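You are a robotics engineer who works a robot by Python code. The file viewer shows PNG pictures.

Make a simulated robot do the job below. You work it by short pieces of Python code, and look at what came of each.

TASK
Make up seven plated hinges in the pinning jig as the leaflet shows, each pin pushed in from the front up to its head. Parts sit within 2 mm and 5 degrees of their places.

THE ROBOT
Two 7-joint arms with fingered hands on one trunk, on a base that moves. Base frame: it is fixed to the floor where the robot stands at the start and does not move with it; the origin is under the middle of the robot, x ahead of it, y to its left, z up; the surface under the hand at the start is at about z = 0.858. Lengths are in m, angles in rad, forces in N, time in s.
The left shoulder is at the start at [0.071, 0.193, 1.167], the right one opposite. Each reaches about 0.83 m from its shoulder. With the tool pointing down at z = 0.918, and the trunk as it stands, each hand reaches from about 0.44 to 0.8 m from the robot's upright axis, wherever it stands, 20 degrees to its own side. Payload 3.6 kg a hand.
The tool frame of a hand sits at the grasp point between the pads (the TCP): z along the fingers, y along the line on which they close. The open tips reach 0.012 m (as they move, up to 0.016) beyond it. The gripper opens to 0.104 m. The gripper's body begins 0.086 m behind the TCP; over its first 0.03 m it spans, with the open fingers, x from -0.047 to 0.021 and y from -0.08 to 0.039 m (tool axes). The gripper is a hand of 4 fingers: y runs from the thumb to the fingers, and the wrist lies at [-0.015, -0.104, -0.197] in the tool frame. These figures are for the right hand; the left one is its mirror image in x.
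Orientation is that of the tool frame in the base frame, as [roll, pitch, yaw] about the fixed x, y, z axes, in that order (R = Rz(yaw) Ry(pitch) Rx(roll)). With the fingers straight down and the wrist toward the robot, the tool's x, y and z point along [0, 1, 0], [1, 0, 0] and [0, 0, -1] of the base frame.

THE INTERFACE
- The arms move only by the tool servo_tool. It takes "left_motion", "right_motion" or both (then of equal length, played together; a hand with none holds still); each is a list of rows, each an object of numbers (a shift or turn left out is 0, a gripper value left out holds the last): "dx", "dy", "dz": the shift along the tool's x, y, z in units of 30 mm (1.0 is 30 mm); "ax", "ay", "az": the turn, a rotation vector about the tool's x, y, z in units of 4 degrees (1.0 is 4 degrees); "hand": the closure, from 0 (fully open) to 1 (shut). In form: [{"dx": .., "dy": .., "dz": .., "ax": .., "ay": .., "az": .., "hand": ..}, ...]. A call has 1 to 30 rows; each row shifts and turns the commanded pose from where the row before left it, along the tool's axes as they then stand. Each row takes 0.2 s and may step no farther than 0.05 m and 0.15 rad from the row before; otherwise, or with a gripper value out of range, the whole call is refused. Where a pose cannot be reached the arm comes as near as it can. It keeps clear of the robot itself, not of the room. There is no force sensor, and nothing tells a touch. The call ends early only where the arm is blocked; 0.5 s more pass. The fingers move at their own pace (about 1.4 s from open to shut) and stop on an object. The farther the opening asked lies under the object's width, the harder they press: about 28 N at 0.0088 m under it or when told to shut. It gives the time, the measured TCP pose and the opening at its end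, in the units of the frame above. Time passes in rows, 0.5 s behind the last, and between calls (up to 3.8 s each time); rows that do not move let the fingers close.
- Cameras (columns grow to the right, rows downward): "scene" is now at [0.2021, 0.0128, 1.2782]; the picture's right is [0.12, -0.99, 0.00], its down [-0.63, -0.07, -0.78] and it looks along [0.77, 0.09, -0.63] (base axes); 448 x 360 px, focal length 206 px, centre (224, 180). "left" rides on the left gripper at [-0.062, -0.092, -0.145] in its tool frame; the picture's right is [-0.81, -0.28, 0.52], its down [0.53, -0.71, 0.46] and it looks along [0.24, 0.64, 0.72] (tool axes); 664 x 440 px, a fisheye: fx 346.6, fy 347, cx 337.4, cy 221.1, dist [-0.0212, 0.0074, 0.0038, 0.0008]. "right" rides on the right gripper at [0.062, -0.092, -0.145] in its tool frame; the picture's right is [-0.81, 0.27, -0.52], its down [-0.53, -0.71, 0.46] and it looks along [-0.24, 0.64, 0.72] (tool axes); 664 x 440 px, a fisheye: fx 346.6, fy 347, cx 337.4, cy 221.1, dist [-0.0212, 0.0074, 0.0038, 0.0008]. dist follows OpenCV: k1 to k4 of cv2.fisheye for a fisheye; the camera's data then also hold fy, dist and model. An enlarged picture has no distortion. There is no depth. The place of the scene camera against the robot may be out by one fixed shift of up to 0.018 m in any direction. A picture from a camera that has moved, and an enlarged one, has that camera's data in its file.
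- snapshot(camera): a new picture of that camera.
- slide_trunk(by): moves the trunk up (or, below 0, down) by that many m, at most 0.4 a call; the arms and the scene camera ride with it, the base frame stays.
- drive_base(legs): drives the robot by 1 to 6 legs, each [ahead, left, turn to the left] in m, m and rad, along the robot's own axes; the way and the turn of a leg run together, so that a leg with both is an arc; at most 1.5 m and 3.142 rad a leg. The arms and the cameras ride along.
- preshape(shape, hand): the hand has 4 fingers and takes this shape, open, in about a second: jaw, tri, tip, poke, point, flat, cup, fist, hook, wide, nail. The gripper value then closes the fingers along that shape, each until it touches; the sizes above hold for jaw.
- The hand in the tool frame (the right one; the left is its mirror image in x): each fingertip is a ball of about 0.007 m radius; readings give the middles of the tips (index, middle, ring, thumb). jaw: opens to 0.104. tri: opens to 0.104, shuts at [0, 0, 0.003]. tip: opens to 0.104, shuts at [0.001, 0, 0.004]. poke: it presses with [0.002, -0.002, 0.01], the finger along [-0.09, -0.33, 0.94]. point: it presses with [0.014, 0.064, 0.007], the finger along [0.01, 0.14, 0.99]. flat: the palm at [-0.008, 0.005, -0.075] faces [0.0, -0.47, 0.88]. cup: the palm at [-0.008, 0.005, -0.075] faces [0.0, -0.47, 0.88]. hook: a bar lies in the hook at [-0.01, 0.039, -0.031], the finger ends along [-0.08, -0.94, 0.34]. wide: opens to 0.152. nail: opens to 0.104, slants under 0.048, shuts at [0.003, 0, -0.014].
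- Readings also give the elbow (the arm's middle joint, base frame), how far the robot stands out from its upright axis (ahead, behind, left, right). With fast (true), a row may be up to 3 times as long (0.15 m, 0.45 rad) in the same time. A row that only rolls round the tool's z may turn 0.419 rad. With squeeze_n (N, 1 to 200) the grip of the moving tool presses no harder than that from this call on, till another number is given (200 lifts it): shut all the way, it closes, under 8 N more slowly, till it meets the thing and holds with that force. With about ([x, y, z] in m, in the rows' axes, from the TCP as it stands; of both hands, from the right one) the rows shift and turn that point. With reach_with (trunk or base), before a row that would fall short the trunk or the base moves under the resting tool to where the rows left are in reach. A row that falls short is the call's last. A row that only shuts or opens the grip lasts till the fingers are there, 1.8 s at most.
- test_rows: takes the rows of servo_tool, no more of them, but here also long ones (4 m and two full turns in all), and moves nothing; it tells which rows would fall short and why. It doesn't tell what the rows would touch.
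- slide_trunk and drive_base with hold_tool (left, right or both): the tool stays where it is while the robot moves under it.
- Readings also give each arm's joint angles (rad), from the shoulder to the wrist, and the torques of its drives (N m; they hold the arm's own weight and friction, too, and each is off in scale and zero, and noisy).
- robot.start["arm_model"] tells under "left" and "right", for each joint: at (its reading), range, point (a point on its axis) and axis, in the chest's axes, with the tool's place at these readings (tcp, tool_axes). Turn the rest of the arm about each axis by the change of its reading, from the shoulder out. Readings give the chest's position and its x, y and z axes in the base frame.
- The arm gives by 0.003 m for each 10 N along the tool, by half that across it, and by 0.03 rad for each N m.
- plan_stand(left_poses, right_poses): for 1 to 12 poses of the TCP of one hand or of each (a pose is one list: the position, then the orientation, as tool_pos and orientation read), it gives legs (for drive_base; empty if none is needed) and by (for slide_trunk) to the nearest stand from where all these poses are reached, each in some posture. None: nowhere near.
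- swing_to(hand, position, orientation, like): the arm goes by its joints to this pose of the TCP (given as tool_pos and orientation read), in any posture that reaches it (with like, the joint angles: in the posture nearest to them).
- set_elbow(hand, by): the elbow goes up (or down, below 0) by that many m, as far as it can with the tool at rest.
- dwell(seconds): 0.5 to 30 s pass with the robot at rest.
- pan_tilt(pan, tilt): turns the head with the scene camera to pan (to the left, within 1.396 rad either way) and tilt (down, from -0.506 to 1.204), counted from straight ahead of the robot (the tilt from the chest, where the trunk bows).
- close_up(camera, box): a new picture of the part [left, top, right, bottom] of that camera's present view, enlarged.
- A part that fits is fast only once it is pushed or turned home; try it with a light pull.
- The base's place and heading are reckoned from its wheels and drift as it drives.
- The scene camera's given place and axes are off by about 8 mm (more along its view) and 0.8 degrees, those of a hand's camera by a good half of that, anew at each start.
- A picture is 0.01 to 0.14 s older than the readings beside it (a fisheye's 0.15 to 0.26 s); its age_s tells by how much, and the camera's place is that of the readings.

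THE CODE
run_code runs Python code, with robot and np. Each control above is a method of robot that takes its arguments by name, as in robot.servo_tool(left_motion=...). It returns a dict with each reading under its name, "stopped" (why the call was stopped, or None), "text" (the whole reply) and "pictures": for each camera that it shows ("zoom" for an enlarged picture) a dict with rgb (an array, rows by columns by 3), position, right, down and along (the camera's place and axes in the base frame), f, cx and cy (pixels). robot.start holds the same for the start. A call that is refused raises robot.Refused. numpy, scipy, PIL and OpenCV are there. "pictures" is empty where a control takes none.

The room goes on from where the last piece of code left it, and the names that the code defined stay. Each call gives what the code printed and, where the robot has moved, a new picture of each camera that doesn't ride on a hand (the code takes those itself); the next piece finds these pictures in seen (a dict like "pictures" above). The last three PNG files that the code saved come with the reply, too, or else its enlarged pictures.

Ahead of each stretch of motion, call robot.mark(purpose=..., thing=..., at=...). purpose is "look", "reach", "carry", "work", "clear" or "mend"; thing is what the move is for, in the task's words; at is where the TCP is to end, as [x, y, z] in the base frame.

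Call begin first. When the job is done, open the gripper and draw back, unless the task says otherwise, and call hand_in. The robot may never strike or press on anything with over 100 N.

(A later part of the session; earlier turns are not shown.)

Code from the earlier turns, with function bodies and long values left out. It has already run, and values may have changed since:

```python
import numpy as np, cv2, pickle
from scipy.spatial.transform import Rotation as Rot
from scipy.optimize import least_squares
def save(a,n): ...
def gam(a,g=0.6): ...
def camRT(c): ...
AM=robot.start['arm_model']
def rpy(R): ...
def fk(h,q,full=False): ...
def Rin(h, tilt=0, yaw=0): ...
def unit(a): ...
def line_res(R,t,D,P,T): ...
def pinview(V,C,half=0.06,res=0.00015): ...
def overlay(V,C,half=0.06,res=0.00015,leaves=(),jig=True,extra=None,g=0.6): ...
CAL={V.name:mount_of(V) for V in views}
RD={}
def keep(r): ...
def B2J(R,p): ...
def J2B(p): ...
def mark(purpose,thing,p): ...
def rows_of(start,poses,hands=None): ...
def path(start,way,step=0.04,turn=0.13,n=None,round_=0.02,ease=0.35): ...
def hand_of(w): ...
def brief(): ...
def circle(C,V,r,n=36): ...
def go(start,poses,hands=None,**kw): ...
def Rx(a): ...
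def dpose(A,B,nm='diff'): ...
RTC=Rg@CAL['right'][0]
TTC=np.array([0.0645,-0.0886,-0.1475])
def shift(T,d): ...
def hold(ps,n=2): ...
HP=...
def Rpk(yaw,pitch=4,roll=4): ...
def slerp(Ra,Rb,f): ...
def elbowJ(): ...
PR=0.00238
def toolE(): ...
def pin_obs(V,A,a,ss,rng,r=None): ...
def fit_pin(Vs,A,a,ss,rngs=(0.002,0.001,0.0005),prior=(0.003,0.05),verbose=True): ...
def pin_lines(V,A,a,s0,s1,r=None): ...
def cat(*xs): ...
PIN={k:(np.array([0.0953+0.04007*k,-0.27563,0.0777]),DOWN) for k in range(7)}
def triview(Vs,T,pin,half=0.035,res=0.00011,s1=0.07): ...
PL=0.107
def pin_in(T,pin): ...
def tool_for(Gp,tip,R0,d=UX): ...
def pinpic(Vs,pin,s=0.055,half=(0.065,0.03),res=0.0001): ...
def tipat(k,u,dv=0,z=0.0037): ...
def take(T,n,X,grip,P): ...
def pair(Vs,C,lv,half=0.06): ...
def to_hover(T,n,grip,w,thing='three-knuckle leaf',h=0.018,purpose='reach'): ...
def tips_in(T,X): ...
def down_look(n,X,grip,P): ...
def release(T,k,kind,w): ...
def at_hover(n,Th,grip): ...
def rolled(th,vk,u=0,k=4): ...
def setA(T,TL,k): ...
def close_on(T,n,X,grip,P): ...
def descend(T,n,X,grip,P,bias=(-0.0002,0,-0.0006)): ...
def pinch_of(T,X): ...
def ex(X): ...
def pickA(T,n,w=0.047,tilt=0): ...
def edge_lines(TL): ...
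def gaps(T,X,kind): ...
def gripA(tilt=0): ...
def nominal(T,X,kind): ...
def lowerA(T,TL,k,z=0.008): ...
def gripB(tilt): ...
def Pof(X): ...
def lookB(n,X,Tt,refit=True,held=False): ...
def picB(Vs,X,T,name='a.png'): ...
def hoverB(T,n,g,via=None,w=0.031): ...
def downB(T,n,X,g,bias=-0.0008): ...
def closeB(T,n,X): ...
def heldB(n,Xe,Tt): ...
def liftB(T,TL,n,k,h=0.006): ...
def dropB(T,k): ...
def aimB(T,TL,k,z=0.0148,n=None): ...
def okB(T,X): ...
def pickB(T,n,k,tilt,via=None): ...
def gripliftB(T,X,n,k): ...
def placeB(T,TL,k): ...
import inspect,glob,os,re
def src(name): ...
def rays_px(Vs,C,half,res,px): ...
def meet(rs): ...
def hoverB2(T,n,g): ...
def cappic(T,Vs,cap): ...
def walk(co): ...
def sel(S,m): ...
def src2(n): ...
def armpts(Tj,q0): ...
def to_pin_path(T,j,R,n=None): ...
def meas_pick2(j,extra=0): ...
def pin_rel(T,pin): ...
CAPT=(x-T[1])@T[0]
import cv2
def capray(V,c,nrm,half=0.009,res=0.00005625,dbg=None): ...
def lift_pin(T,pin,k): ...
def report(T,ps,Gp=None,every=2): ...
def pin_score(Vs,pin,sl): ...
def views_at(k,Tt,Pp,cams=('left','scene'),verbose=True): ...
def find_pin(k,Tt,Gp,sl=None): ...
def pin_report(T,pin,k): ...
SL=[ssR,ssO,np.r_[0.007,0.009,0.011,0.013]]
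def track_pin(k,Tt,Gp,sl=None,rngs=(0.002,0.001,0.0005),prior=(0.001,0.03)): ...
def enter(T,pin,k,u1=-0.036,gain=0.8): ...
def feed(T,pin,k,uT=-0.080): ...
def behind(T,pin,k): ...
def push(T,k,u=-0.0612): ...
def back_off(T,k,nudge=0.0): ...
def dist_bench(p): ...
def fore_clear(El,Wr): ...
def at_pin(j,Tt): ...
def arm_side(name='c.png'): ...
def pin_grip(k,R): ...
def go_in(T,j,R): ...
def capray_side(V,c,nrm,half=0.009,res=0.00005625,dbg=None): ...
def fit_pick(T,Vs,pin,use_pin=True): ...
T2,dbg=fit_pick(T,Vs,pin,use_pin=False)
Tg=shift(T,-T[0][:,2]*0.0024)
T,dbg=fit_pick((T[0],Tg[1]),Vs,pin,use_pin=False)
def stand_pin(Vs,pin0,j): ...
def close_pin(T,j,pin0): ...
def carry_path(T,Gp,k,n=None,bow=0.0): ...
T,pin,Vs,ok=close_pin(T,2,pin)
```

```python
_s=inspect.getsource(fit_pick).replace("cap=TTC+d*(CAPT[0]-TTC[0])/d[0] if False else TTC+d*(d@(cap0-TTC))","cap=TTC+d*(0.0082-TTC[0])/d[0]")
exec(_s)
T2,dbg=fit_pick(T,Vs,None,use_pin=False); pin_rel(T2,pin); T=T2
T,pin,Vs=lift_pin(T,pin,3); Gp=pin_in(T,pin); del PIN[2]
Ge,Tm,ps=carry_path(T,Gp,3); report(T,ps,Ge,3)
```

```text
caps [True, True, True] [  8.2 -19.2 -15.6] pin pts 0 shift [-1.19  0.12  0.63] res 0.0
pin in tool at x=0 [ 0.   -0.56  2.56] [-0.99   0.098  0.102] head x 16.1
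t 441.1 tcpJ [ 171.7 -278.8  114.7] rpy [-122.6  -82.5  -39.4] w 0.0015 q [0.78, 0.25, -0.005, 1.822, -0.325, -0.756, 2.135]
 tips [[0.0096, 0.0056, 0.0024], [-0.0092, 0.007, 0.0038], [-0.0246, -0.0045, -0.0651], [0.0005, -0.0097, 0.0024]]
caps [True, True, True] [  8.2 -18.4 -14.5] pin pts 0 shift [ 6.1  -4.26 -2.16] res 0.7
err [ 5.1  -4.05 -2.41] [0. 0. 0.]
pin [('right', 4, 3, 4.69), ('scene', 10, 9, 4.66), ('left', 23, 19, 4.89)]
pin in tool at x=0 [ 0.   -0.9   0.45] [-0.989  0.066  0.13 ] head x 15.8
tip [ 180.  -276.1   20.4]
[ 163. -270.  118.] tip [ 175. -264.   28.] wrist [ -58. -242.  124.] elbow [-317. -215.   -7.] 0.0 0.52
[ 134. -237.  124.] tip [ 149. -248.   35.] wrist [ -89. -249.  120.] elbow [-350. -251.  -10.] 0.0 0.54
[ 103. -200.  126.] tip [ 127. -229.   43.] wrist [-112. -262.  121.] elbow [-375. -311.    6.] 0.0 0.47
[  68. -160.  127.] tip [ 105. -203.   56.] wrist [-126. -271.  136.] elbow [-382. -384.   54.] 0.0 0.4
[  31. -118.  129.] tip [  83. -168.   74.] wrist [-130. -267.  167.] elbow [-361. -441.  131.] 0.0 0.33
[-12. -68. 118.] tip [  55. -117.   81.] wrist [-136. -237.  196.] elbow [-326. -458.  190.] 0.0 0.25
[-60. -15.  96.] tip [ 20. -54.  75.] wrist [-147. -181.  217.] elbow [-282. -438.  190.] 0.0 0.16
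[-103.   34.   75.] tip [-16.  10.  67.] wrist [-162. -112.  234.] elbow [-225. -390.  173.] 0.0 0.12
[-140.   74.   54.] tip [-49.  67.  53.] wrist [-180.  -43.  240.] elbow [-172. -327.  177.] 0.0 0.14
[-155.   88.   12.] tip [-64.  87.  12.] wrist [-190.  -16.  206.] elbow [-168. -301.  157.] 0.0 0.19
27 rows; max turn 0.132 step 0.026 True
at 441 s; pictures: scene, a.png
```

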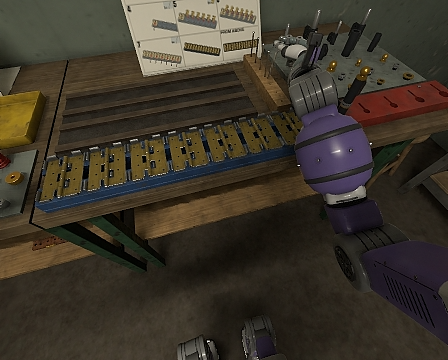

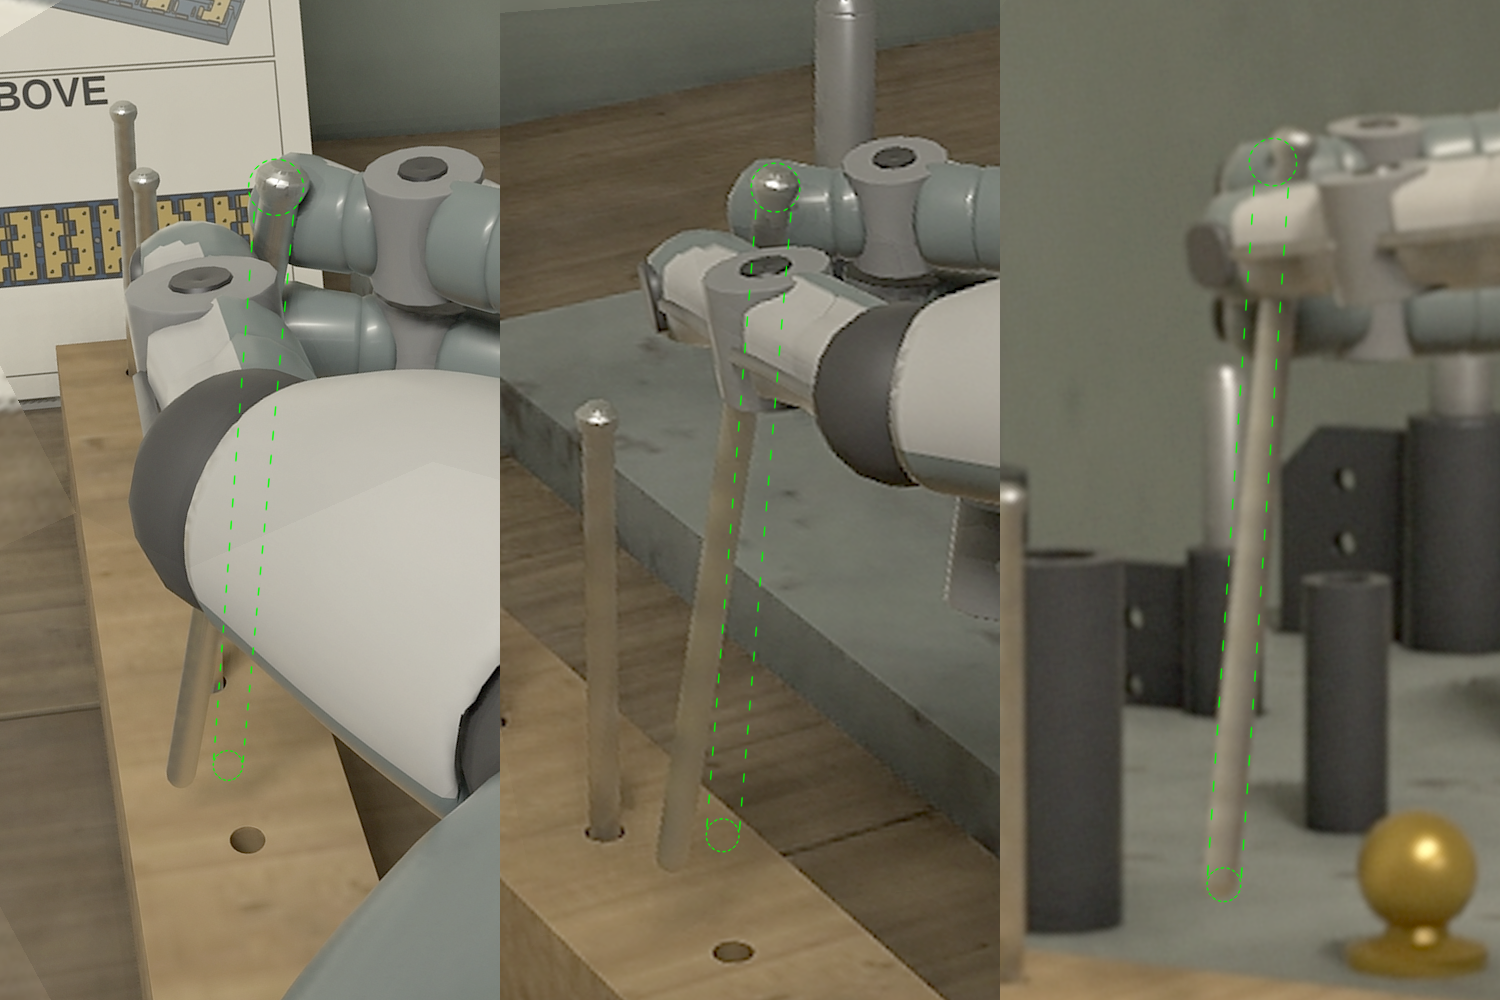

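```python
Cc=pin[0]+0.05*pin[1]; hf=(0.035,0.07)
rh=rays_px(Vs,Cc,hf,0.00014,[(280,183),(275,187),(292,146)]); rt=rays_px(Vs,Cc,hf,0.00014,[(182,771),(173,856),(224,884)])
xh,e=meet(rh[1:]); print(xh*1000,e); xt,e=meet(rt[1:]); print(xt*1000,e,np.linalg.norm(xt-xh)*1000)
# camera place from these two points
cam,e=meet([(xh,rh[0][1]),(xt,rt[0][1])]); T1=shift(T,-np.array([5.1,-4.05,-2.41])/1000); print('cam-based tool',((cam-T[0]@TTC)*1000).round(1),e,'expected',(T1[1]*1000).round(1))
a=unit(xt-xh); pin=(xh-0.0026*a,a); T=T1; Vs[0].t=T[1]+T[0]@TTC; pin_rel(T,pin)
pin=fit_pin(Vs,*pin,[np.r_[0.007,0.009,0.011,np.arange(0.085,0.102,0.002)],np.r_[0.006,np.arange(0.05,0.1,0.003)],np.r_[0.006,np.arange(0.032,0.1,0.003)]],(0.001,0.0006)); pin_rel(T,pin)
save(np.hstack([overlay(X,pin[0]+0.05*pin[1],(0.035,0.07),0.00014,jig=False,extra=cat(pin_lines(X,*pin,0.006,0.104),circle(pin[0]+(PL-PR)*pin[1],X,PR),circle(pin[0]+0.0026*pin[1],X,0.0033))) for X in Vs]),'a.png')
save(triview(Vs,T,pin,0.025,0.00008),'b.png')
```

```text
[ 170.5421 -279.4217  127.0115] [np.float64(0.13), np.float64(0.13)]
[ 173.1261 -264.6523   25.748 ] [np.float64(0.34), np.float64(0.34)] 102.36744873731648
cam-based tool [ 169.1 -278.5  114. ] [np.float64(0.18), np.float64(0.18)] expected [ 170.8 -278.5  113.5]
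pin in tool at x=0 [ 0.   -0.91  0.41] [-0.99  -0.021  0.138] head x 16.0
pin [('right', 12, 12, 4.74), ('scene', 18, 18, 4.74), ('left', 24, 19, 4.94)]
pin in tool at x=0 [ 0.   -1.2   0.22] [-0.989 -0.02   0.145] head x 15.9
at 441 s; pictures: a.png, b.png
```

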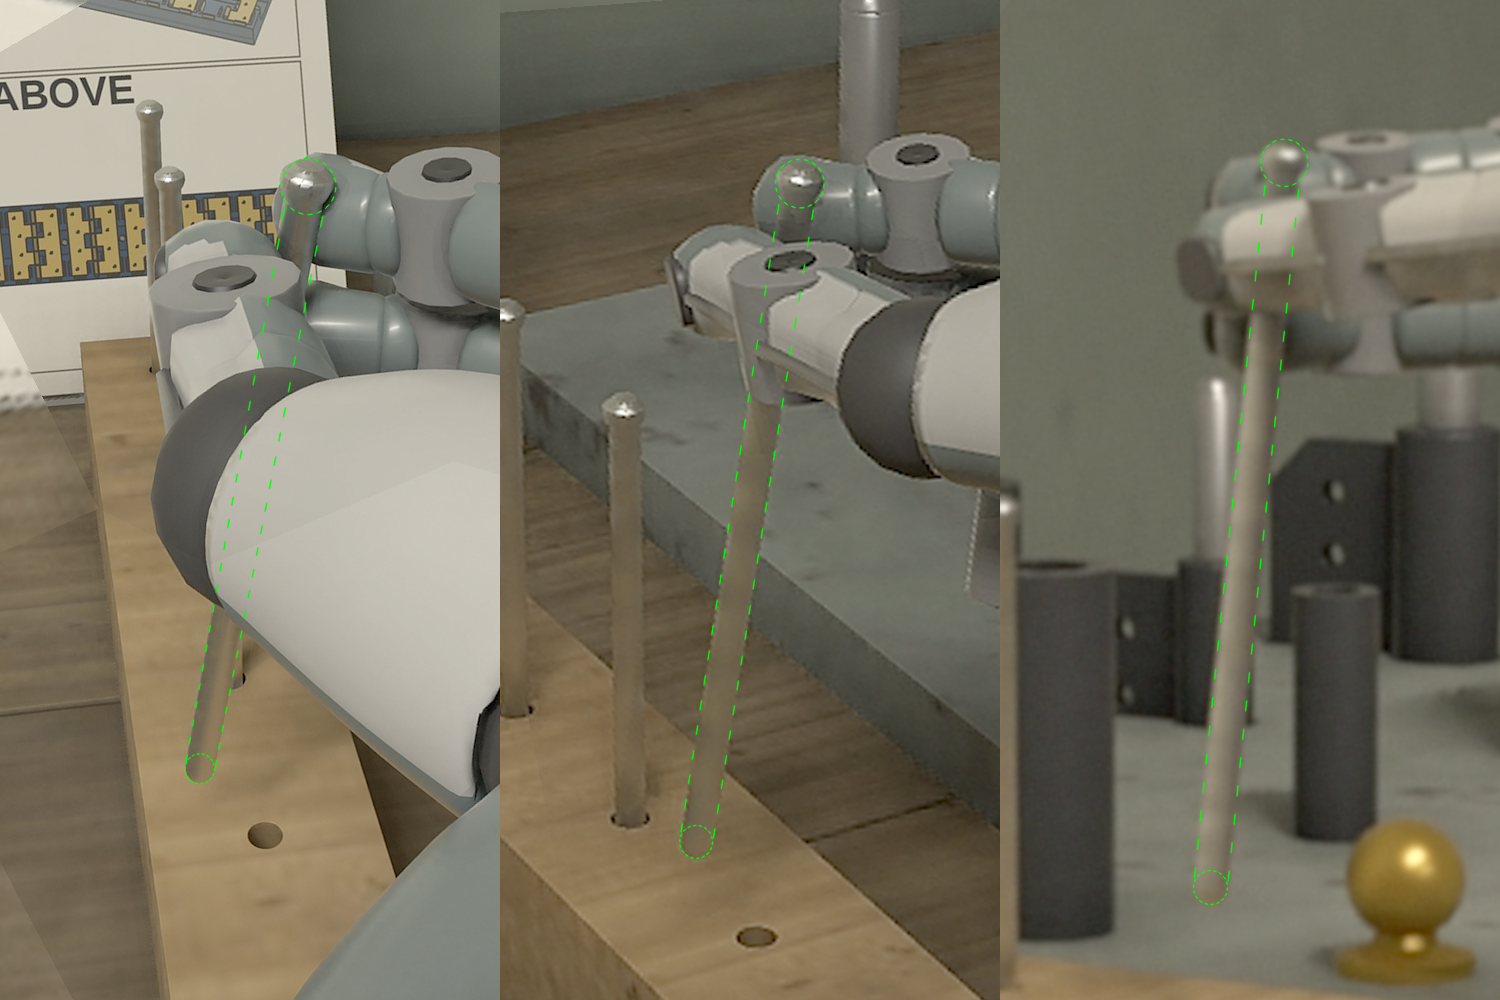

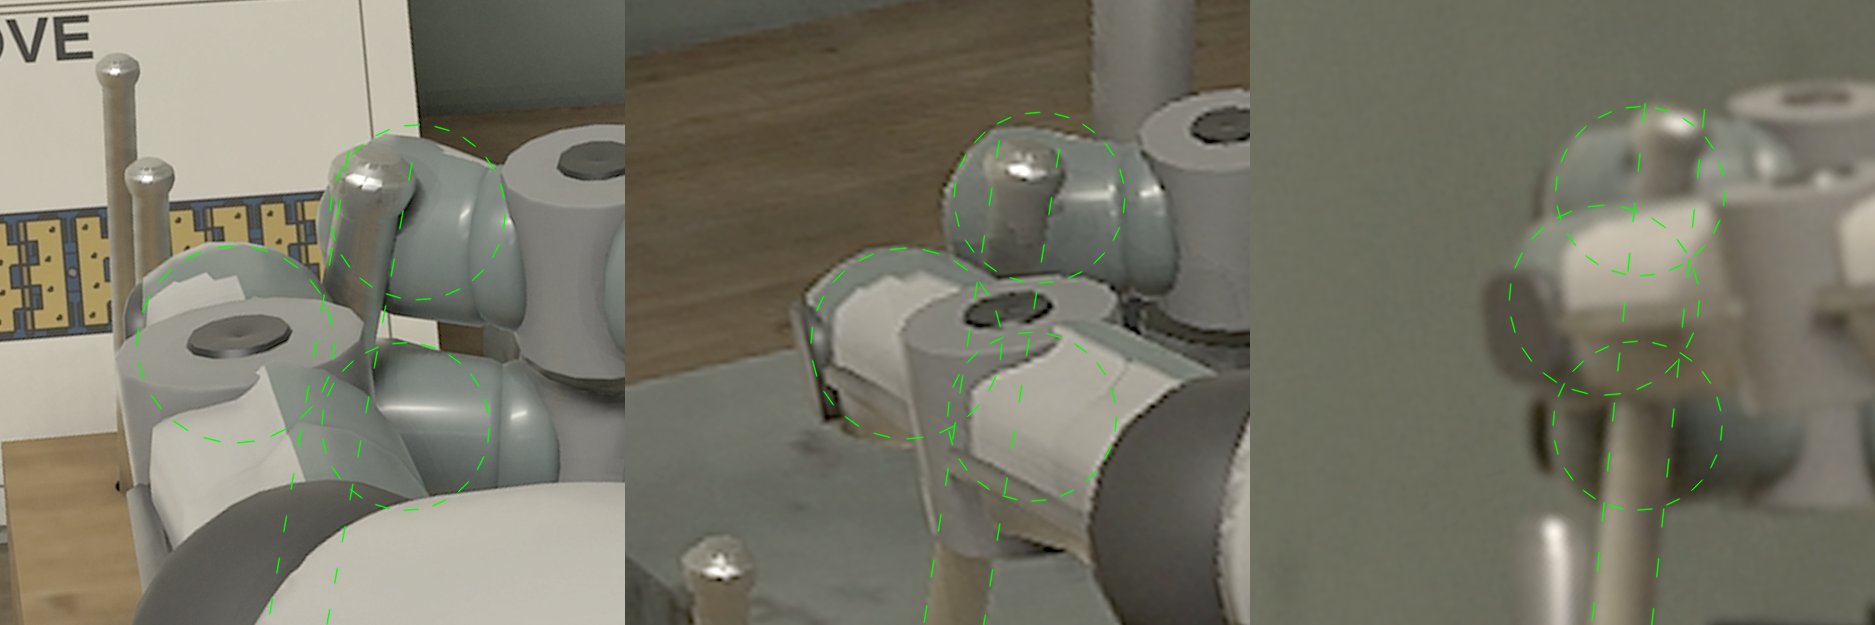

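```python
GEQ=(np.array([0.0159,-0.0008,-0.0024]),unit(np.array([-0.984,0.0,0.177])))
def carry_path(T,k,n=None,bow=0.0,Ge=None):
    Ge=Ge or GEQ
    Tm=tool_for(Ge,tipat(k,-0.064,0,0.012),Rin('right')); p0=T[1]; p1=Tm[1]
    way=[(slerp(T[0],Tm[0],0.04),p0+[-0.02,0.02,0.012]),(slerp(T[0],Tm[0],0.55),np.r_[0.35*p0[0],0.5*(p0[1]+p1[1])+bow,0.125]),(slerp(T[0],Tm[0],0.94),p1+[0.075,-0.025,0.055]),(Tm[0],p1+[0.005,0,0.028]),Tm]
    return Ge,Tm,path(T,way,step=0.044,turn=0.14,round_=0.04,ease=0.35,n=n)
Ge,Tm,ps=carry_path(T,3); report(T,ps,Ge,3)
assert len(ps)<=30
if len(ps)<=27: go(T,hold(ps,3))
else: go(T,ps); keep(robot.dwell(seconds=0.5))
brief(); print('elbow',elbowJ())
T,pin,Vs=find_pin(3,Tm,Ge,SL)
save(pinpic(Vs,pin,half=(0.075,0.035),res=0.00013),'a.png')
```

```text
[ 158. -265.  121.] tip [ 165. -257.   31.] wrist [ -64. -239.  127.] elbow [-321. -215.   -8.] 0.0 0.52
[ 136. -232.  125.] tip [ 147. -241.   36.] wrist [ -87. -249.  120.] elbow [-348. -253.   -9.] 0.0 0.55
[ 115. -195.  125.] tip [ 135. -223.   41.] wrist [ -97. -264.  120.] elbow [-363. -319.   13.] 0.0 0.53
[  92. -153.  125.] tip [ 126. -197.   53.] wrist [ -95. -275.  135.] elbow [-353. -395.   72.] 0.0 0.52
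[  68. -110.  125.] tip [ 119. -161.   70.] wrist [ -82. -270.  167.] elbow [-315. -445.  167.] 0.0 0.51
[ 27. -58. 112.] tip [  95. -107.   75.] wrist [ -80. -235.  197.] elbow [-274. -447.  243.] 0.0 0.46
[-20.  -5.  92.] tip [ 61. -42.  73.] wrist [ -87. -173.  222.] elbow [-241. -421.  221.] 0.0 0.38
[-63.  44.  74.] tip [25. 25. 67.] wrist [-101.  -97.  243.] elbow [-194. -369.  197.] 0.0 0.35
[-127.   80.   49.] tip [-36.  76.  48.] wrist [-150.  -32.  241.] elbow [-163. -317.  188.] 0.0 0.27
[-155.   88.   12.] tip [-64.  87.  12.] wrist [-175.  -16.  209.] elbow [-166. -303.  162.] 0.0 0.24
27 rows; max turn 0.138 step 0.03 True
t 447.5 tcpJ [-153.5   87.7   12.7] rpy [180.    9.9 179.7] w 0.0009 q [2.611, 0.161, -2.379, 2.267, 0.38, -0.325, 1.356]
 tips [[0.0082, 0.0045, 0.0032], [-0.0086, 0.0043, 0.0031], [-0.0249, -0.0032, -0.0648], [0.0004, -0.004, 0.0011]]
elbow [-0.1516 -0.2022  0.4294]
right n 374 in 337 med 0.067 rot [ 0.3 -1.4 -3.4] shift [ 0.76  2.02 -1.73] sd [0.19 0.23 0.25]
tool err [ 1.24  1.76 -1.58] [ 0.05  0.18 -0.51]
vs reading [-0.48  1.71  0.07] [ 0.02 -0.08 -0.2 ]
left n 879 in 748 med 0.086 rot [ 0.4 -0.1  0.7] shift [-0.24 -0.05  0.32] sd [0.21 0.1  0.23]
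scene n 1159 in 1014 med 0.068 rot [ 0.7  1.4 -2.2] shift [-0.68  1.7   1.05] sd [0.17 0.14 0.15]
pin [('right', 8, 3, 4.79), ('left', 11, 7, 4.89), ('scene', 4, 3, 4.97)]
in tool [ 0.   -1.25  0.14] [-0.9962 -0.0089  0.0866] | tip [-63.18  -0.32  18.73] dir [ 0.996  -0.0179  0.0879]
score 15
at 449 s; pictures: scene, a.png
```

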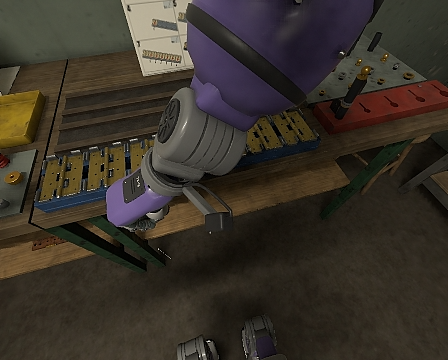

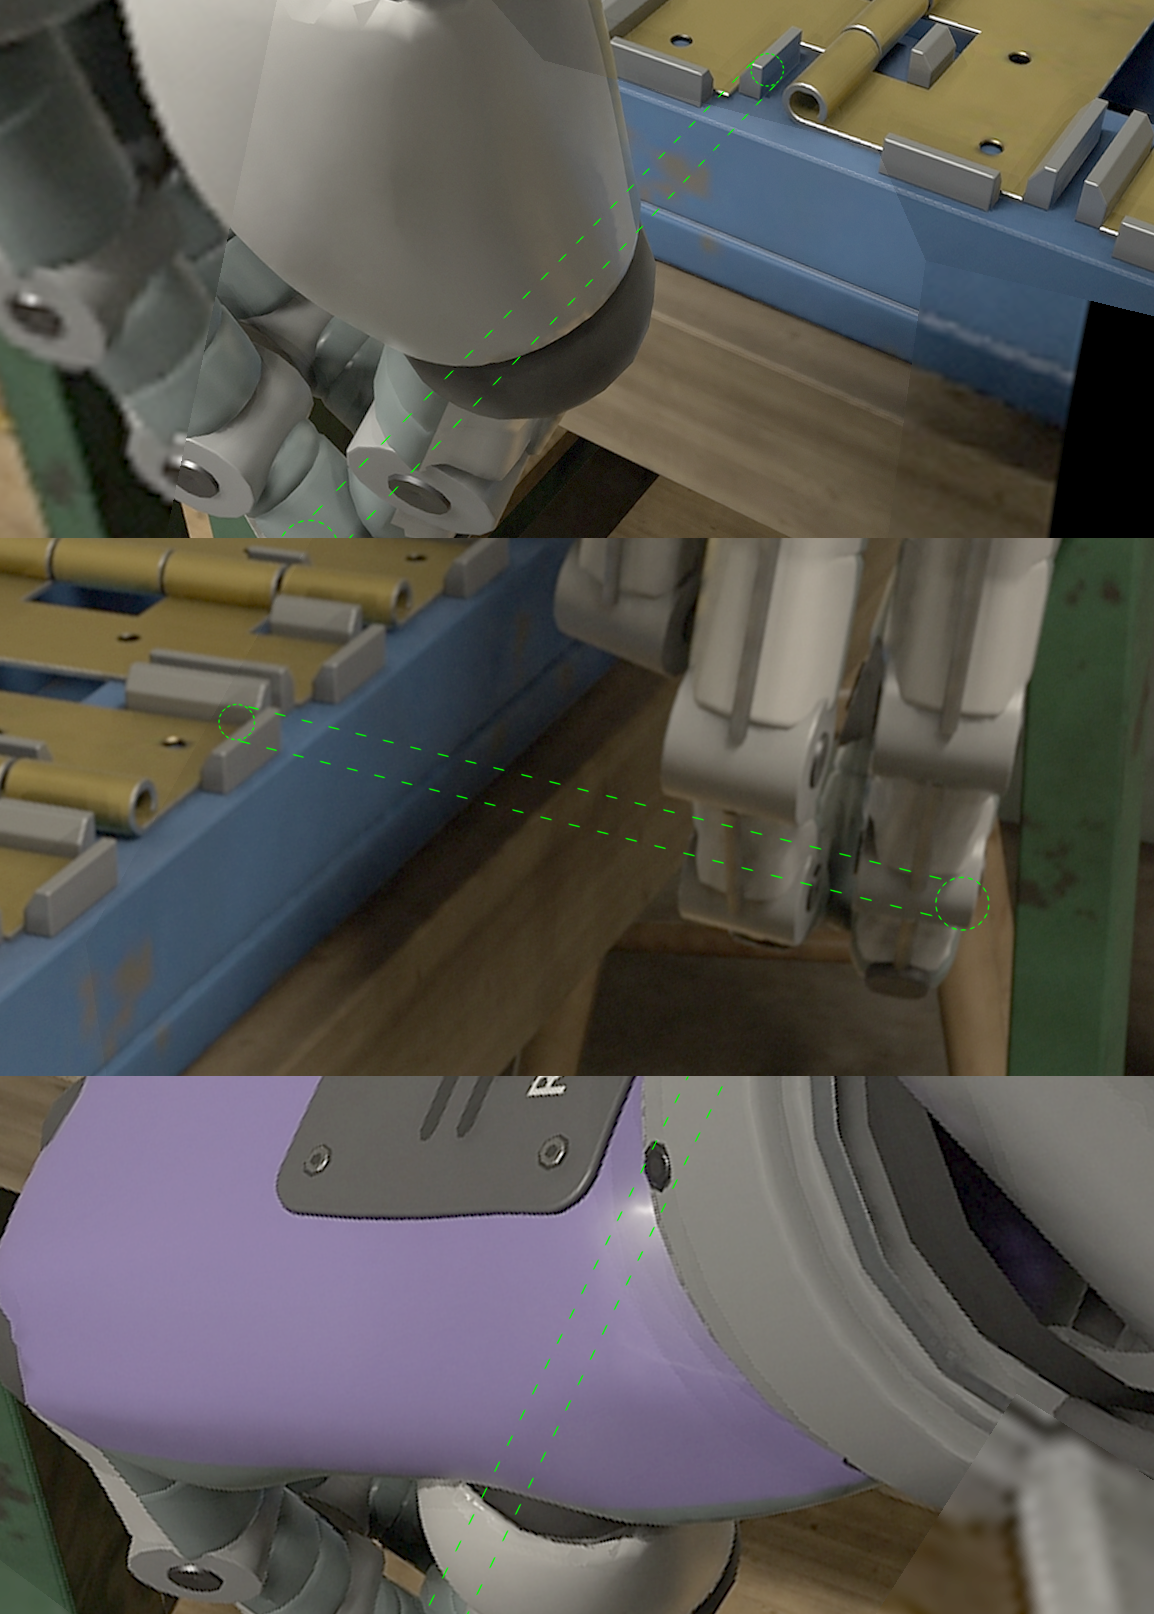

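```python
r=robot.snapshot(camera='scene'); 
z=robot.close_up(camera='scene',box=[127,222,202,282])['pictures']['zoom']
z2=robot.close_up(camera='scene',box=[60,170,285,350])['pictures']['zoom']
save(np.hstack([cv2.resize(gam(q['rgb']),None,fx=2,fy=2,interpolation=cv2.INTER_CUBIC) for q in (z,z2)]),'a.png')
save(np.hstack([gam(robot.snapshot(camera=c)['pictures'][c]['rgb']) for c in ('left','right')]),'b.png')
```

```text
at 449 s; pictures: a.png, b.png
```

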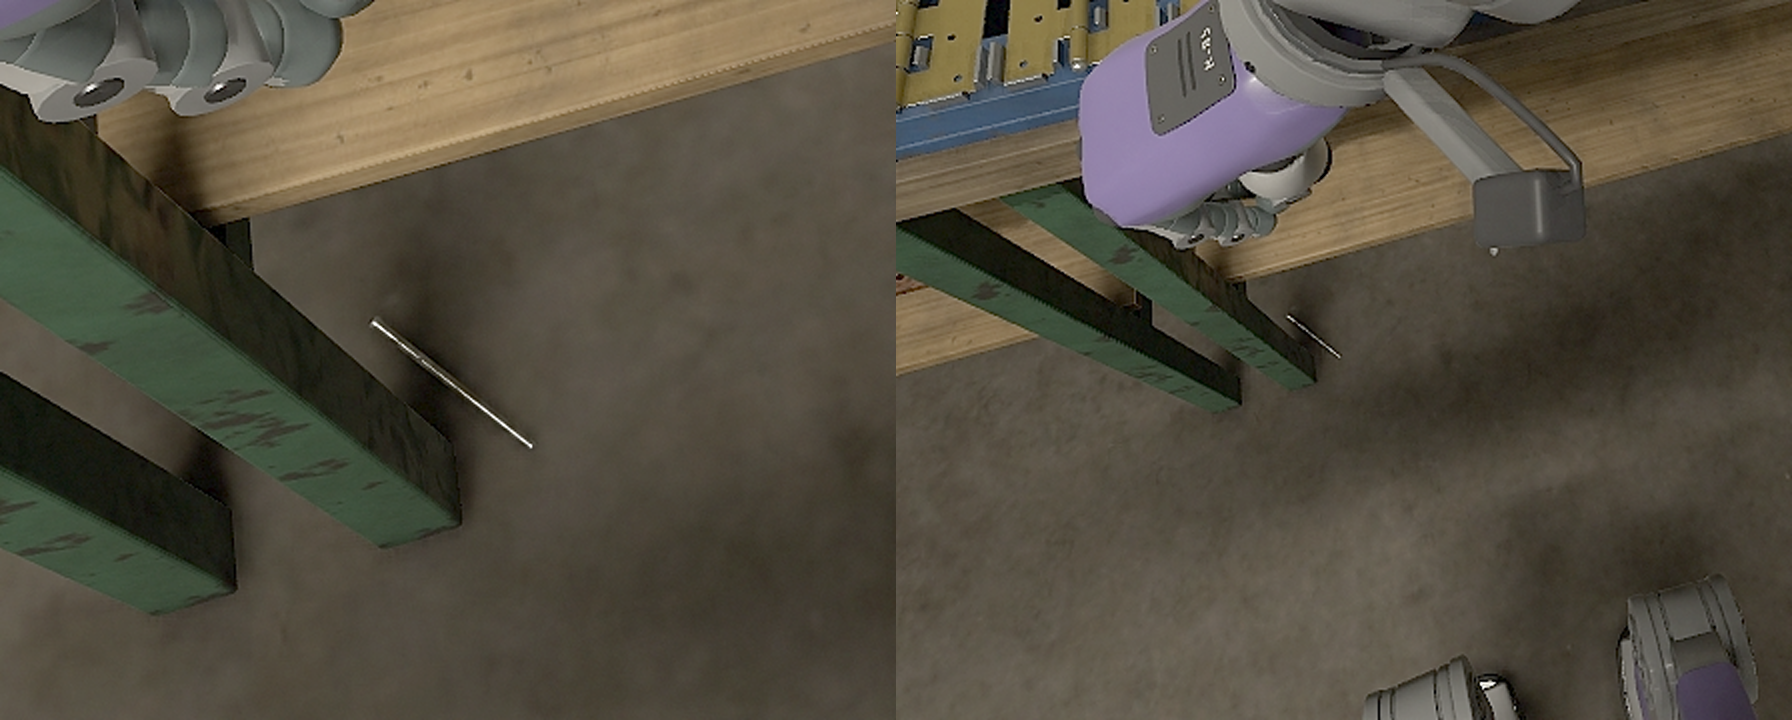

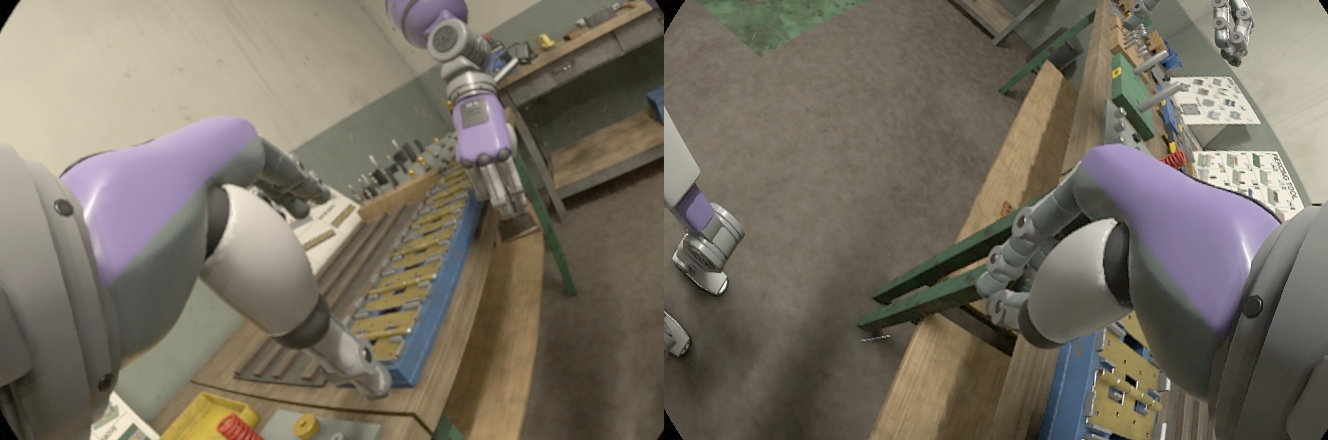

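```python
VS,VR=Vs[2],Vs[0]
def ray_of(V,pic,uv):
    R_,t_=camRT(pic); d=np.array([(uv[0]-pic['cx'])/pic['f'],(uv[1]-pic['cy'])/pic['f'],1.0]); dB=R_@unit(d)
    return V.t,V.R@(V.R0.T@dB)
zs=VS.tile(robot,[127,222,202,282]); zr=VR.tile(robot,[160,290,260,390])
save(np.hstack([cv2.resize(gam(q['rgb']),(int(q['rgb'].shape[1]*900/q['rgb'].shape[0]),900),interpolation=cv2.INTER_CUBIC) for q in (zs,zr)])[:,:2000],'a.png'); print(zs['rgb'].shape,zr['rgb'].shape,{k:v for k,v in zr.items() if k!='rgb'})
print('floor z in J',B2J(np.eye(3),np.array([0.4,0.2,0]))[1]); print(RD['trunk travel left (down, up)'],RD['chest position'],RD['stands out'])
print({k:v for k,v in robot.start.items() if k in('trunk travel left (down, up)','chest position','chest axes','stands out')})
```

```text
(360, 448, 3) (664, 664, 3) {'position': array([0.2009, 0.1394, 1.0274]), 'right': array([0.7529, 0.1033, 0.65  ]), 'down': array([ 0.4231, -0.8324, -0.3578]), 'along': array([ 0.5041,  0.5443, -0.6704]), 'f': 1681.2, 'cx': 1051.5, 'cy': -340.8, 'age_s': 0.229}
floor z in J [-0.0588  0.1008 -0.8854]
[-0.401, 0.135] [0.0086, 0.2044, 1.176] [0.42, 0.26, 0.599, 0.298]
{'trunk travel left (down, up)': [-0.4, 0.136], 'stands out': [0.491, 0.26, 0.502, 0.506], 'chest position': [0.0539, -0.0003, 1.1764], 'chest axes': [[0.8808, 0.0, -0.4734], [0.0, 1.0, 0.0], [0.4734, 0.0, 0.8808]]}
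at 449 s; pictures: a.png
```

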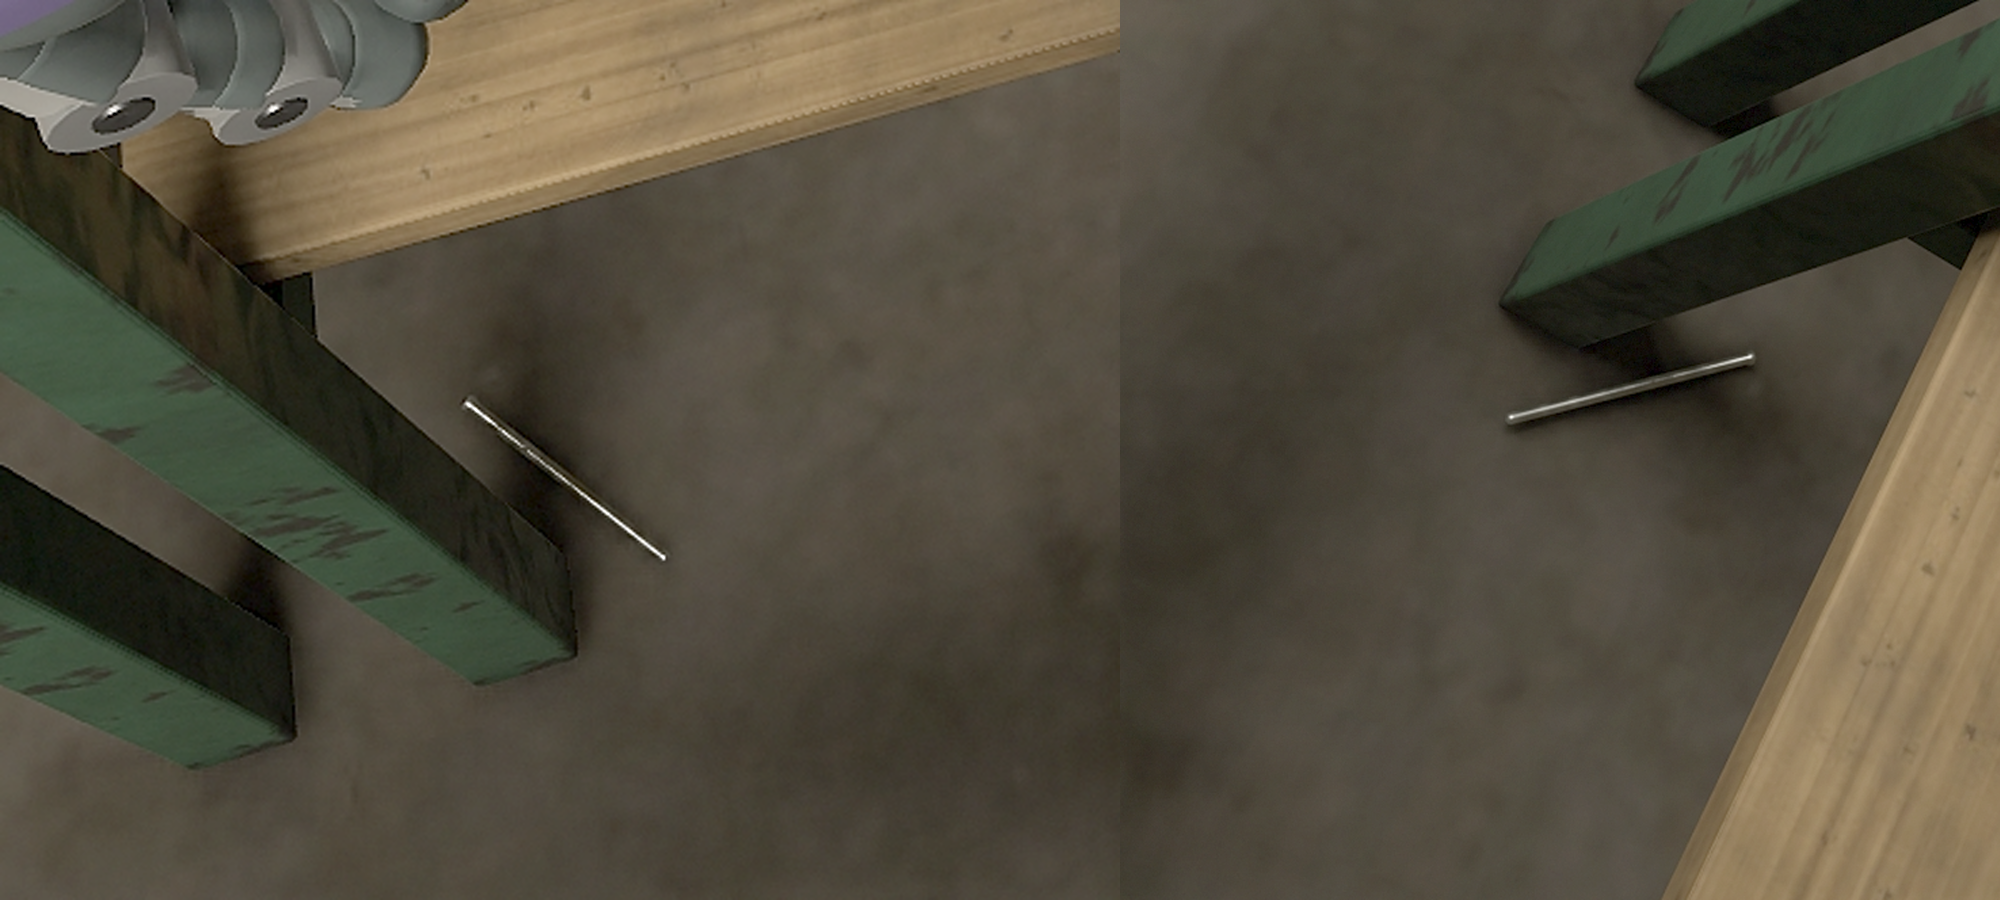

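```python
def both(a,b): return meet([ray_of(VS,zs,(np.array(a)+0.5)/2.5-0.5),ray_of(VR,zr,(np.array([b[0]-1120,b[1]])+0.5)*664/900-0.5)])
for nm,a,b in (('head',(468,403),(1749,359)),('tip',(664,557),(1512,420)),('leg front right',(576,656),(1501,305)),('leg front left',(476,686),(1549,221)),('leg back right',(566,555),(1581,349)),('shelf corner',(250,272),(1984,226))):
    x,e=both(a,b); print(nm,(x*1000).round(1),e,'base',J2B(x).round(3))
    if nm=='head': FH=x
    if nm=='tip': FT=x
print(np.linalg.norm(FH-FT))
def poseB(Tj):
    Rb=CAL['RJ']@Tj[0]; return [float(v) for v in np.r_[J2B(Tj[1]),rpy(Rb)]]
mid=(FH+FT)/2
for h in ('right','left'):
  for tilt in (0,20,40,60):
    for yaw in (0,45,90):
        for dz in (0.005,0.1,0.2):
            try: r=robot.plan_stand(**{h+'_poses':[poseB((Rin(h,tilt,yaw if h=='right' else -yaw),mid+[0,0,dz]))]}); o={k:v for k,v in r.items() if k in('legs','by')}
            except Exception as ex: o=str(ex)
            if dz==0.005 or (tilt==0 and yaw==45): print(h,tilt,yaw,dz,o)
print(r['text'])
```

```text
head [  93.6  301.  -902.9] [np.float64(0.63), np.float64(0.63)] base [ 0.593  0.361 -0.018]
tip [  13.7  234.  -901.4] [np.float64(1.83), np.float64(1.83)] base [ 0.5    0.313 -0.016]
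leg front right [ -12.3  273.  -909.4] [np.float64(0.71), np.float64(0.71)] base [ 0.483  0.357 -0.024]
leg front left [ -16.1  308.  -896.4] [np.float64(0.31), np.float64(0.31)] base [ 0.488  0.392 -0.011]
leg back right [  22.9  269.2 -895.5] [np.float64(1.24), np.float64(1.24)] base [ 0.517  0.346 -0.01 ]
shelf corner [  52.2  291.2 -603.2] [np.float64(1.54), np.float64(1.54)] base [0.55  0.36  0.281]
0.10427228370202932
right 0 0 0.005 {'legs': None, 'by': None}
right 0 45 0.005 {'legs': None, 'by': None}
right 0 45 0.1 {'legs': [[0.15, 0.225, 0.0], [0.0, 0.0, 0.524]], 'by': -0.4}
right 0 45 0.2 {'legs': [[0.15, 0.15, 0.0], [0.0, 0.0, 0.524]], 'by': -0.4}
right 0 90 0.005 {'legs': None, 'by': None}
right 20 0 0.005 {'legs': None, 'by': None}
right 20 45 0.005 {'legs': None, 'by': None}
right 20 90 0.005 {'legs': None, 'by': None}
right 40 0 0.005 {'legs': None, 'by': None}
right 40 45 0.005 {'legs': None, 'by': None}
right 40 90 0.005 {'legs': None, 'by': None}
right 60 0 0.005 {'legs': None, 'by': None}
right 60 45 0.005 {'legs': None, 'by': None}
right 60 90 0.005 {'legs': None, 'by': None}
left 0 0 0.005 {'legs': None, 'by': None}
left 0 45 0.005 {'legs': None, 'by': None}
left 0 45 0.1 {'legs': [[0.15, 0.15, 0.0], [0.0, 0.0, -0.524]], 'by': -0.4}
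left 0 45 0.2 {'legs': [[0.15, 0.15, 0.0], [0.0, 0.0, -0.524]], 'by': -0.4}
left 0 90 0.005 {'legs': None, 'by': None}
left 20 0 0.005 {'legs': None, 'by': None}
left 20 45 0.005 {'legs': None, 'by': None}
left 20 90 0.005 {'legs': None, 'by': None}
left 40 0 0.005 {'legs': None, 'by': None}
left 40 45 0.005 {'legs': None, 'by': None}
left 40 90 0.005 {'legs': None, 'by': None}
left 60 0 0.005 {'legs': None, 'by': None}
left 60 45 0.005 {'legs': None, 'by': None}
left 60 90 0.005 {'legs': None, 'by': None}
legs: [[0.15, 0.3, 0.0], [0.0, 0.0, -0.524]]
by: -0.4
at 449 s; pictures: scene
```

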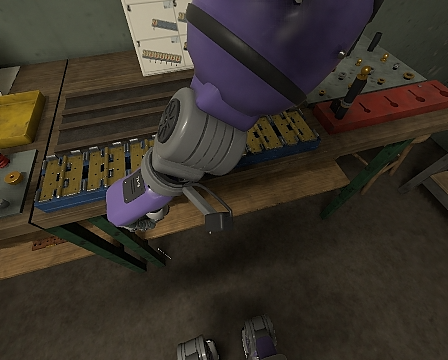

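```python
import time
def ps_ok(h,p,Rb):
    r=robot.plan_stand(**{h+'_poses':[[float(v) for v in np.r_[p,rpy(Rb)]]]}); return None if r['legs'] is None else (r['legs'],r['by'])
t0=time.time()
Rdown=np.array([[0,1,0],[1,0,0],[0,0,-1.]]).T
for lean in (0,-15,-28,-40,15):
    R_=Rdown@Rx(lean); zs_=[]
    for z_ in (0.06,0.04,0.02,0.01,0.0,-0.01):
        o=ps_ok('right',np.array([0.45,0.0,z_]),R_)
        if o is None: break
        zs_.append((z_,o))
    print(lean,'wrist',(R_@HP[0,:3]).round(3),zs_[-1:] )
print(time.time()-t0)
```

```text
0 wrist [-0.104 -0.015  0.197] [(0.01, ([[0.15, -0.075, 0.0], [0.0, 0.0, 0.524]], -0.4))]
-15 wrist [-0.151 -0.015  0.163] [(0.04, ([[0.15, -0.075, 0.0], [0.0, 0.0, 0.524]], -0.4))]
-28 wrist [-0.184 -0.015  0.125] []
-40 wrist [-0.206 -0.015  0.084] []
15 wrist [-0.049 -0.015  0.217] [(-0.01, ([[0.225, -0.3, 0.0], [0.0, 0.0, 1.571]], -0.4))]
2.897284984588623
at 449 s; pictures: scene
```

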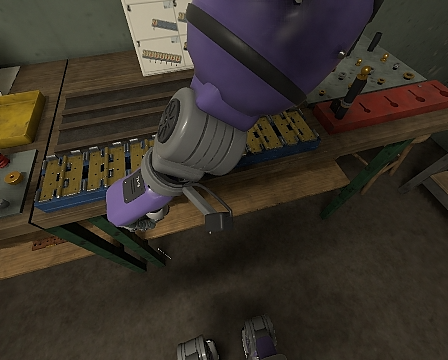

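```python
FLOORPIN=(FH.copy(),FT.copy())
R=Rpk(18,3.5,5); Tg,Tpre,ps=to_pin_path(T,3,R)
r=robot.test_rows(right_motion=rows_of(T,ps)); print({k:v for k,v in r.items() if k!='pictures'})
print(np.array(AM['right']['range']))
def ik_elbow(Tj,q0,ez,n=150):
    """posture for this tool pose with the elbow at height ez (J)"""
    c=np.array(RD['chest position']);Rcc=np.array(RD['chest axes']).T; P=Rcc.T@(J2B(Tj[1])-c); Rr=Rcc.T@CAL['RJ']@Tj[0]; rg=np.array(AM['right']['range'])
    def f(q):
        p,r_,pts,axs=fk('right',q,True); el=B2J(np.eye(3),Rcc@pts[3]+c)[1]
        return np.r_[(P-p)*10,Rot.from_matrix(Rr@r_.T).as_rotvec()*3,(el[2]-ez)]
    s=least_squares(f,np.clip(q0,rg[:,0]+1e-3,rg[:,1]-1e-3),bounds=(rg[:,0],rg[:,1])); q=s.x; p,r_,pts,axs=fk('right',q,True)
    A=np.array([B2J(np.eye(3),Rcc@x+c)[1] for x in pts]); return q,np.abs(s.fun).max(),np.min(np.minimum(q-rg[:,0],rg[:,1]-q)),A
def fore_clear(El,Wr):
    d=unit(El-Wr); o=[(dist_bench(Wr+d*s_-[0,0,dz])[0]-r_,s_,dist_bench(Wr+d*s_-[0,0,dz])[1]) for s_,r_,dz in ((0,0.047,0),(0.115,0.066,0.012),(0.23,0.045,0.015),(0.3,0.055,0.02))]; m=min(o); return round(m[0]*1000),m[1],m[2]
for j in (3,4,5,6):
    q=np.array([0.87,-0.01,0.2,1.53,-0.35,-0.46,1.86])
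    for ez in (0.05,0.1,0.15,0.2,0.25):
        q,e,m,A=ik_elbow(pin_grip(j,R),q,ez); print(j,ez,q.round(2),round(e,3),round(m,2),'elbow',(A[3]*1000).round(0),fore_clear(A[3],A[5]))
```

```text
{'stopped': None, 'text': 'every row is in reach\nright fingertips at the last pose, as now bent (base frame): [[0.564, -0.234, 0.957], [0.563, -0.233, 0.94], [0.494, -0.231, 0.929], [0.561, -0.226, 0.95]]', 'every row is in reach': '', 'right fingertips at the last pose, as now bent (base frame)': [[0.564, -0.234, 0.957], [0.563, -0.233, 0.94], [0.494, -0.231, 0.929], [0.561, -0.226, 0.95]]}
[[-1.1519  2.9671]
 [-0.4014  2.5656]
 [-2.5656  2.5656]
 [ 0.0349  2.5133]
 [-2.8623  2.8623]
 [-2.0071  2.0071]
 [-3.002   3.002 ]]
3 0.05 [ 1.07 -0.4   0.75  1.53  0.28 -0.42  0.66] 0.002 0.0 elbow [-246.  -72.   48.] (-6, 0.115, 0)
3 0.1 [ 1.07 -0.4   0.76  1.53  0.29 -0.42  0.66] 0.051 0.0 elbow [-245.  -72.   49.] (-6, 0.115, 0)
3 0.15 [ 1.08 -0.4   0.76  1.53  0.29 -0.42  0.65] 0.101 0.0 elbow [-245.  -72.   49.] (-6, 0.115, 0)
3 0.2 [ 1.08 -0.4   0.76  1.53  0.29 -0.42  0.65] 0.151 0.0 elbow [-244.  -72.   49.] (-7, 0.115, 0)
3 0.25 [ 1.08 -0.4   0.76  1.53  0.29 -0.42  0.65] 0.2 0.0 elbow [-244.  -72.   50.] (-7, 0.115, 0)
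4 0.05 [ 1.12 -0.27  0.63  1.33  0.09 -0.31  0.97] 0.0 0.13 elbow [-227. -108.   50.] (-23, 0.115, 0)
4 0.1 [ 1.25 -0.4   0.92  1.33  0.41 -0.36  0.38] 0.019 0.0 elbow [-208.  -75.   81.] (-13, 0.115, 0)
4 0.15 [ 1.26 -0.4   0.93  1.32  0.41 -0.36  0.37] 0.068 0.0 elbow [-207.  -75.   82.] (-13, 0.115, 0)
4 0.2 [ 1.26 -0.4   0.93  1.32  0.42 -0.36  0.36] 0.117 0.0 elbow [-206.  -75.   83.] (-12, 0.115, 0)
4 0.25 [ 1.27 -0.4   0.94  1.32  0.43 -0.36  0.35] 0.166 0.0 elbow [-206.  -75.   84.] (-12, 0.115, 0)
5 0.05 [ 1.13  0.07  0.1   1.08 -0.69 -0.33  2.29] 0.002 0.47 elbow [-216. -202.   52.] (-25, 0.115, 0)
5 0.1 [ 1.23  0.44 -0.61  1.08 -0.67 -0.6   3.  ] 0.014 0.0 elbow [-212. -294.   86.] (-11, 0.115, 0)
5 0.15 [ 1.24  0.44 -0.62  1.08 -0.66 -0.61  3.  ] 0.063 0.0 elbow [-212. -295.   87.] (-10, 0.115, 0)
5 0.2 [ 1.24  0.45 -0.63  1.08 -0.65 -0.61  3.  ] 0.112 0.0 elbow [-212. -296.   88.] (-9, 0.115, 0)
5 0.25 [ 1.24  0.45 -0.64  1.08 -0.65 -0.61  3.  ] 0.161 0.0 elbow [-211. -297.   89.] (-8, 0.115, 0)
6 0.05 [ 1.33  0.08  0.08  0.74 -1.12 -0.24  2.74] 0.046 0.27 elbow [-176. -204.   96.] (-7, 0.115, 0)
6 0.1 [ 1.33  0.18 -0.18  0.73 -1.04 -0.33  2.92] 0.0 0.08 elbow [-176. -226.  100.] (-6, 0.115, 0)
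6 0.15 [ 1.35  0.23 -0.33  0.73 -0.98 -0.38  3.  ] 0.046 0.0 elbow [-176. -238.  104.] (-4, 0.115, 0)
6 0.2 [ 1.35  0.23 -0.33  0.73 -0.97 -0.38  3.  ] 0.095 0.0 elbow [-175. -238.  105.] (-3, 0.115, 0)
6 0.25 [ 1.36  0.23 -0.34  0.72 -0.97 -0.38  3.  ] 0.144 0.0 elbow [-175. -238.  106.] (-2, 0.115, 0)
at 449 s; pictures: scene
```

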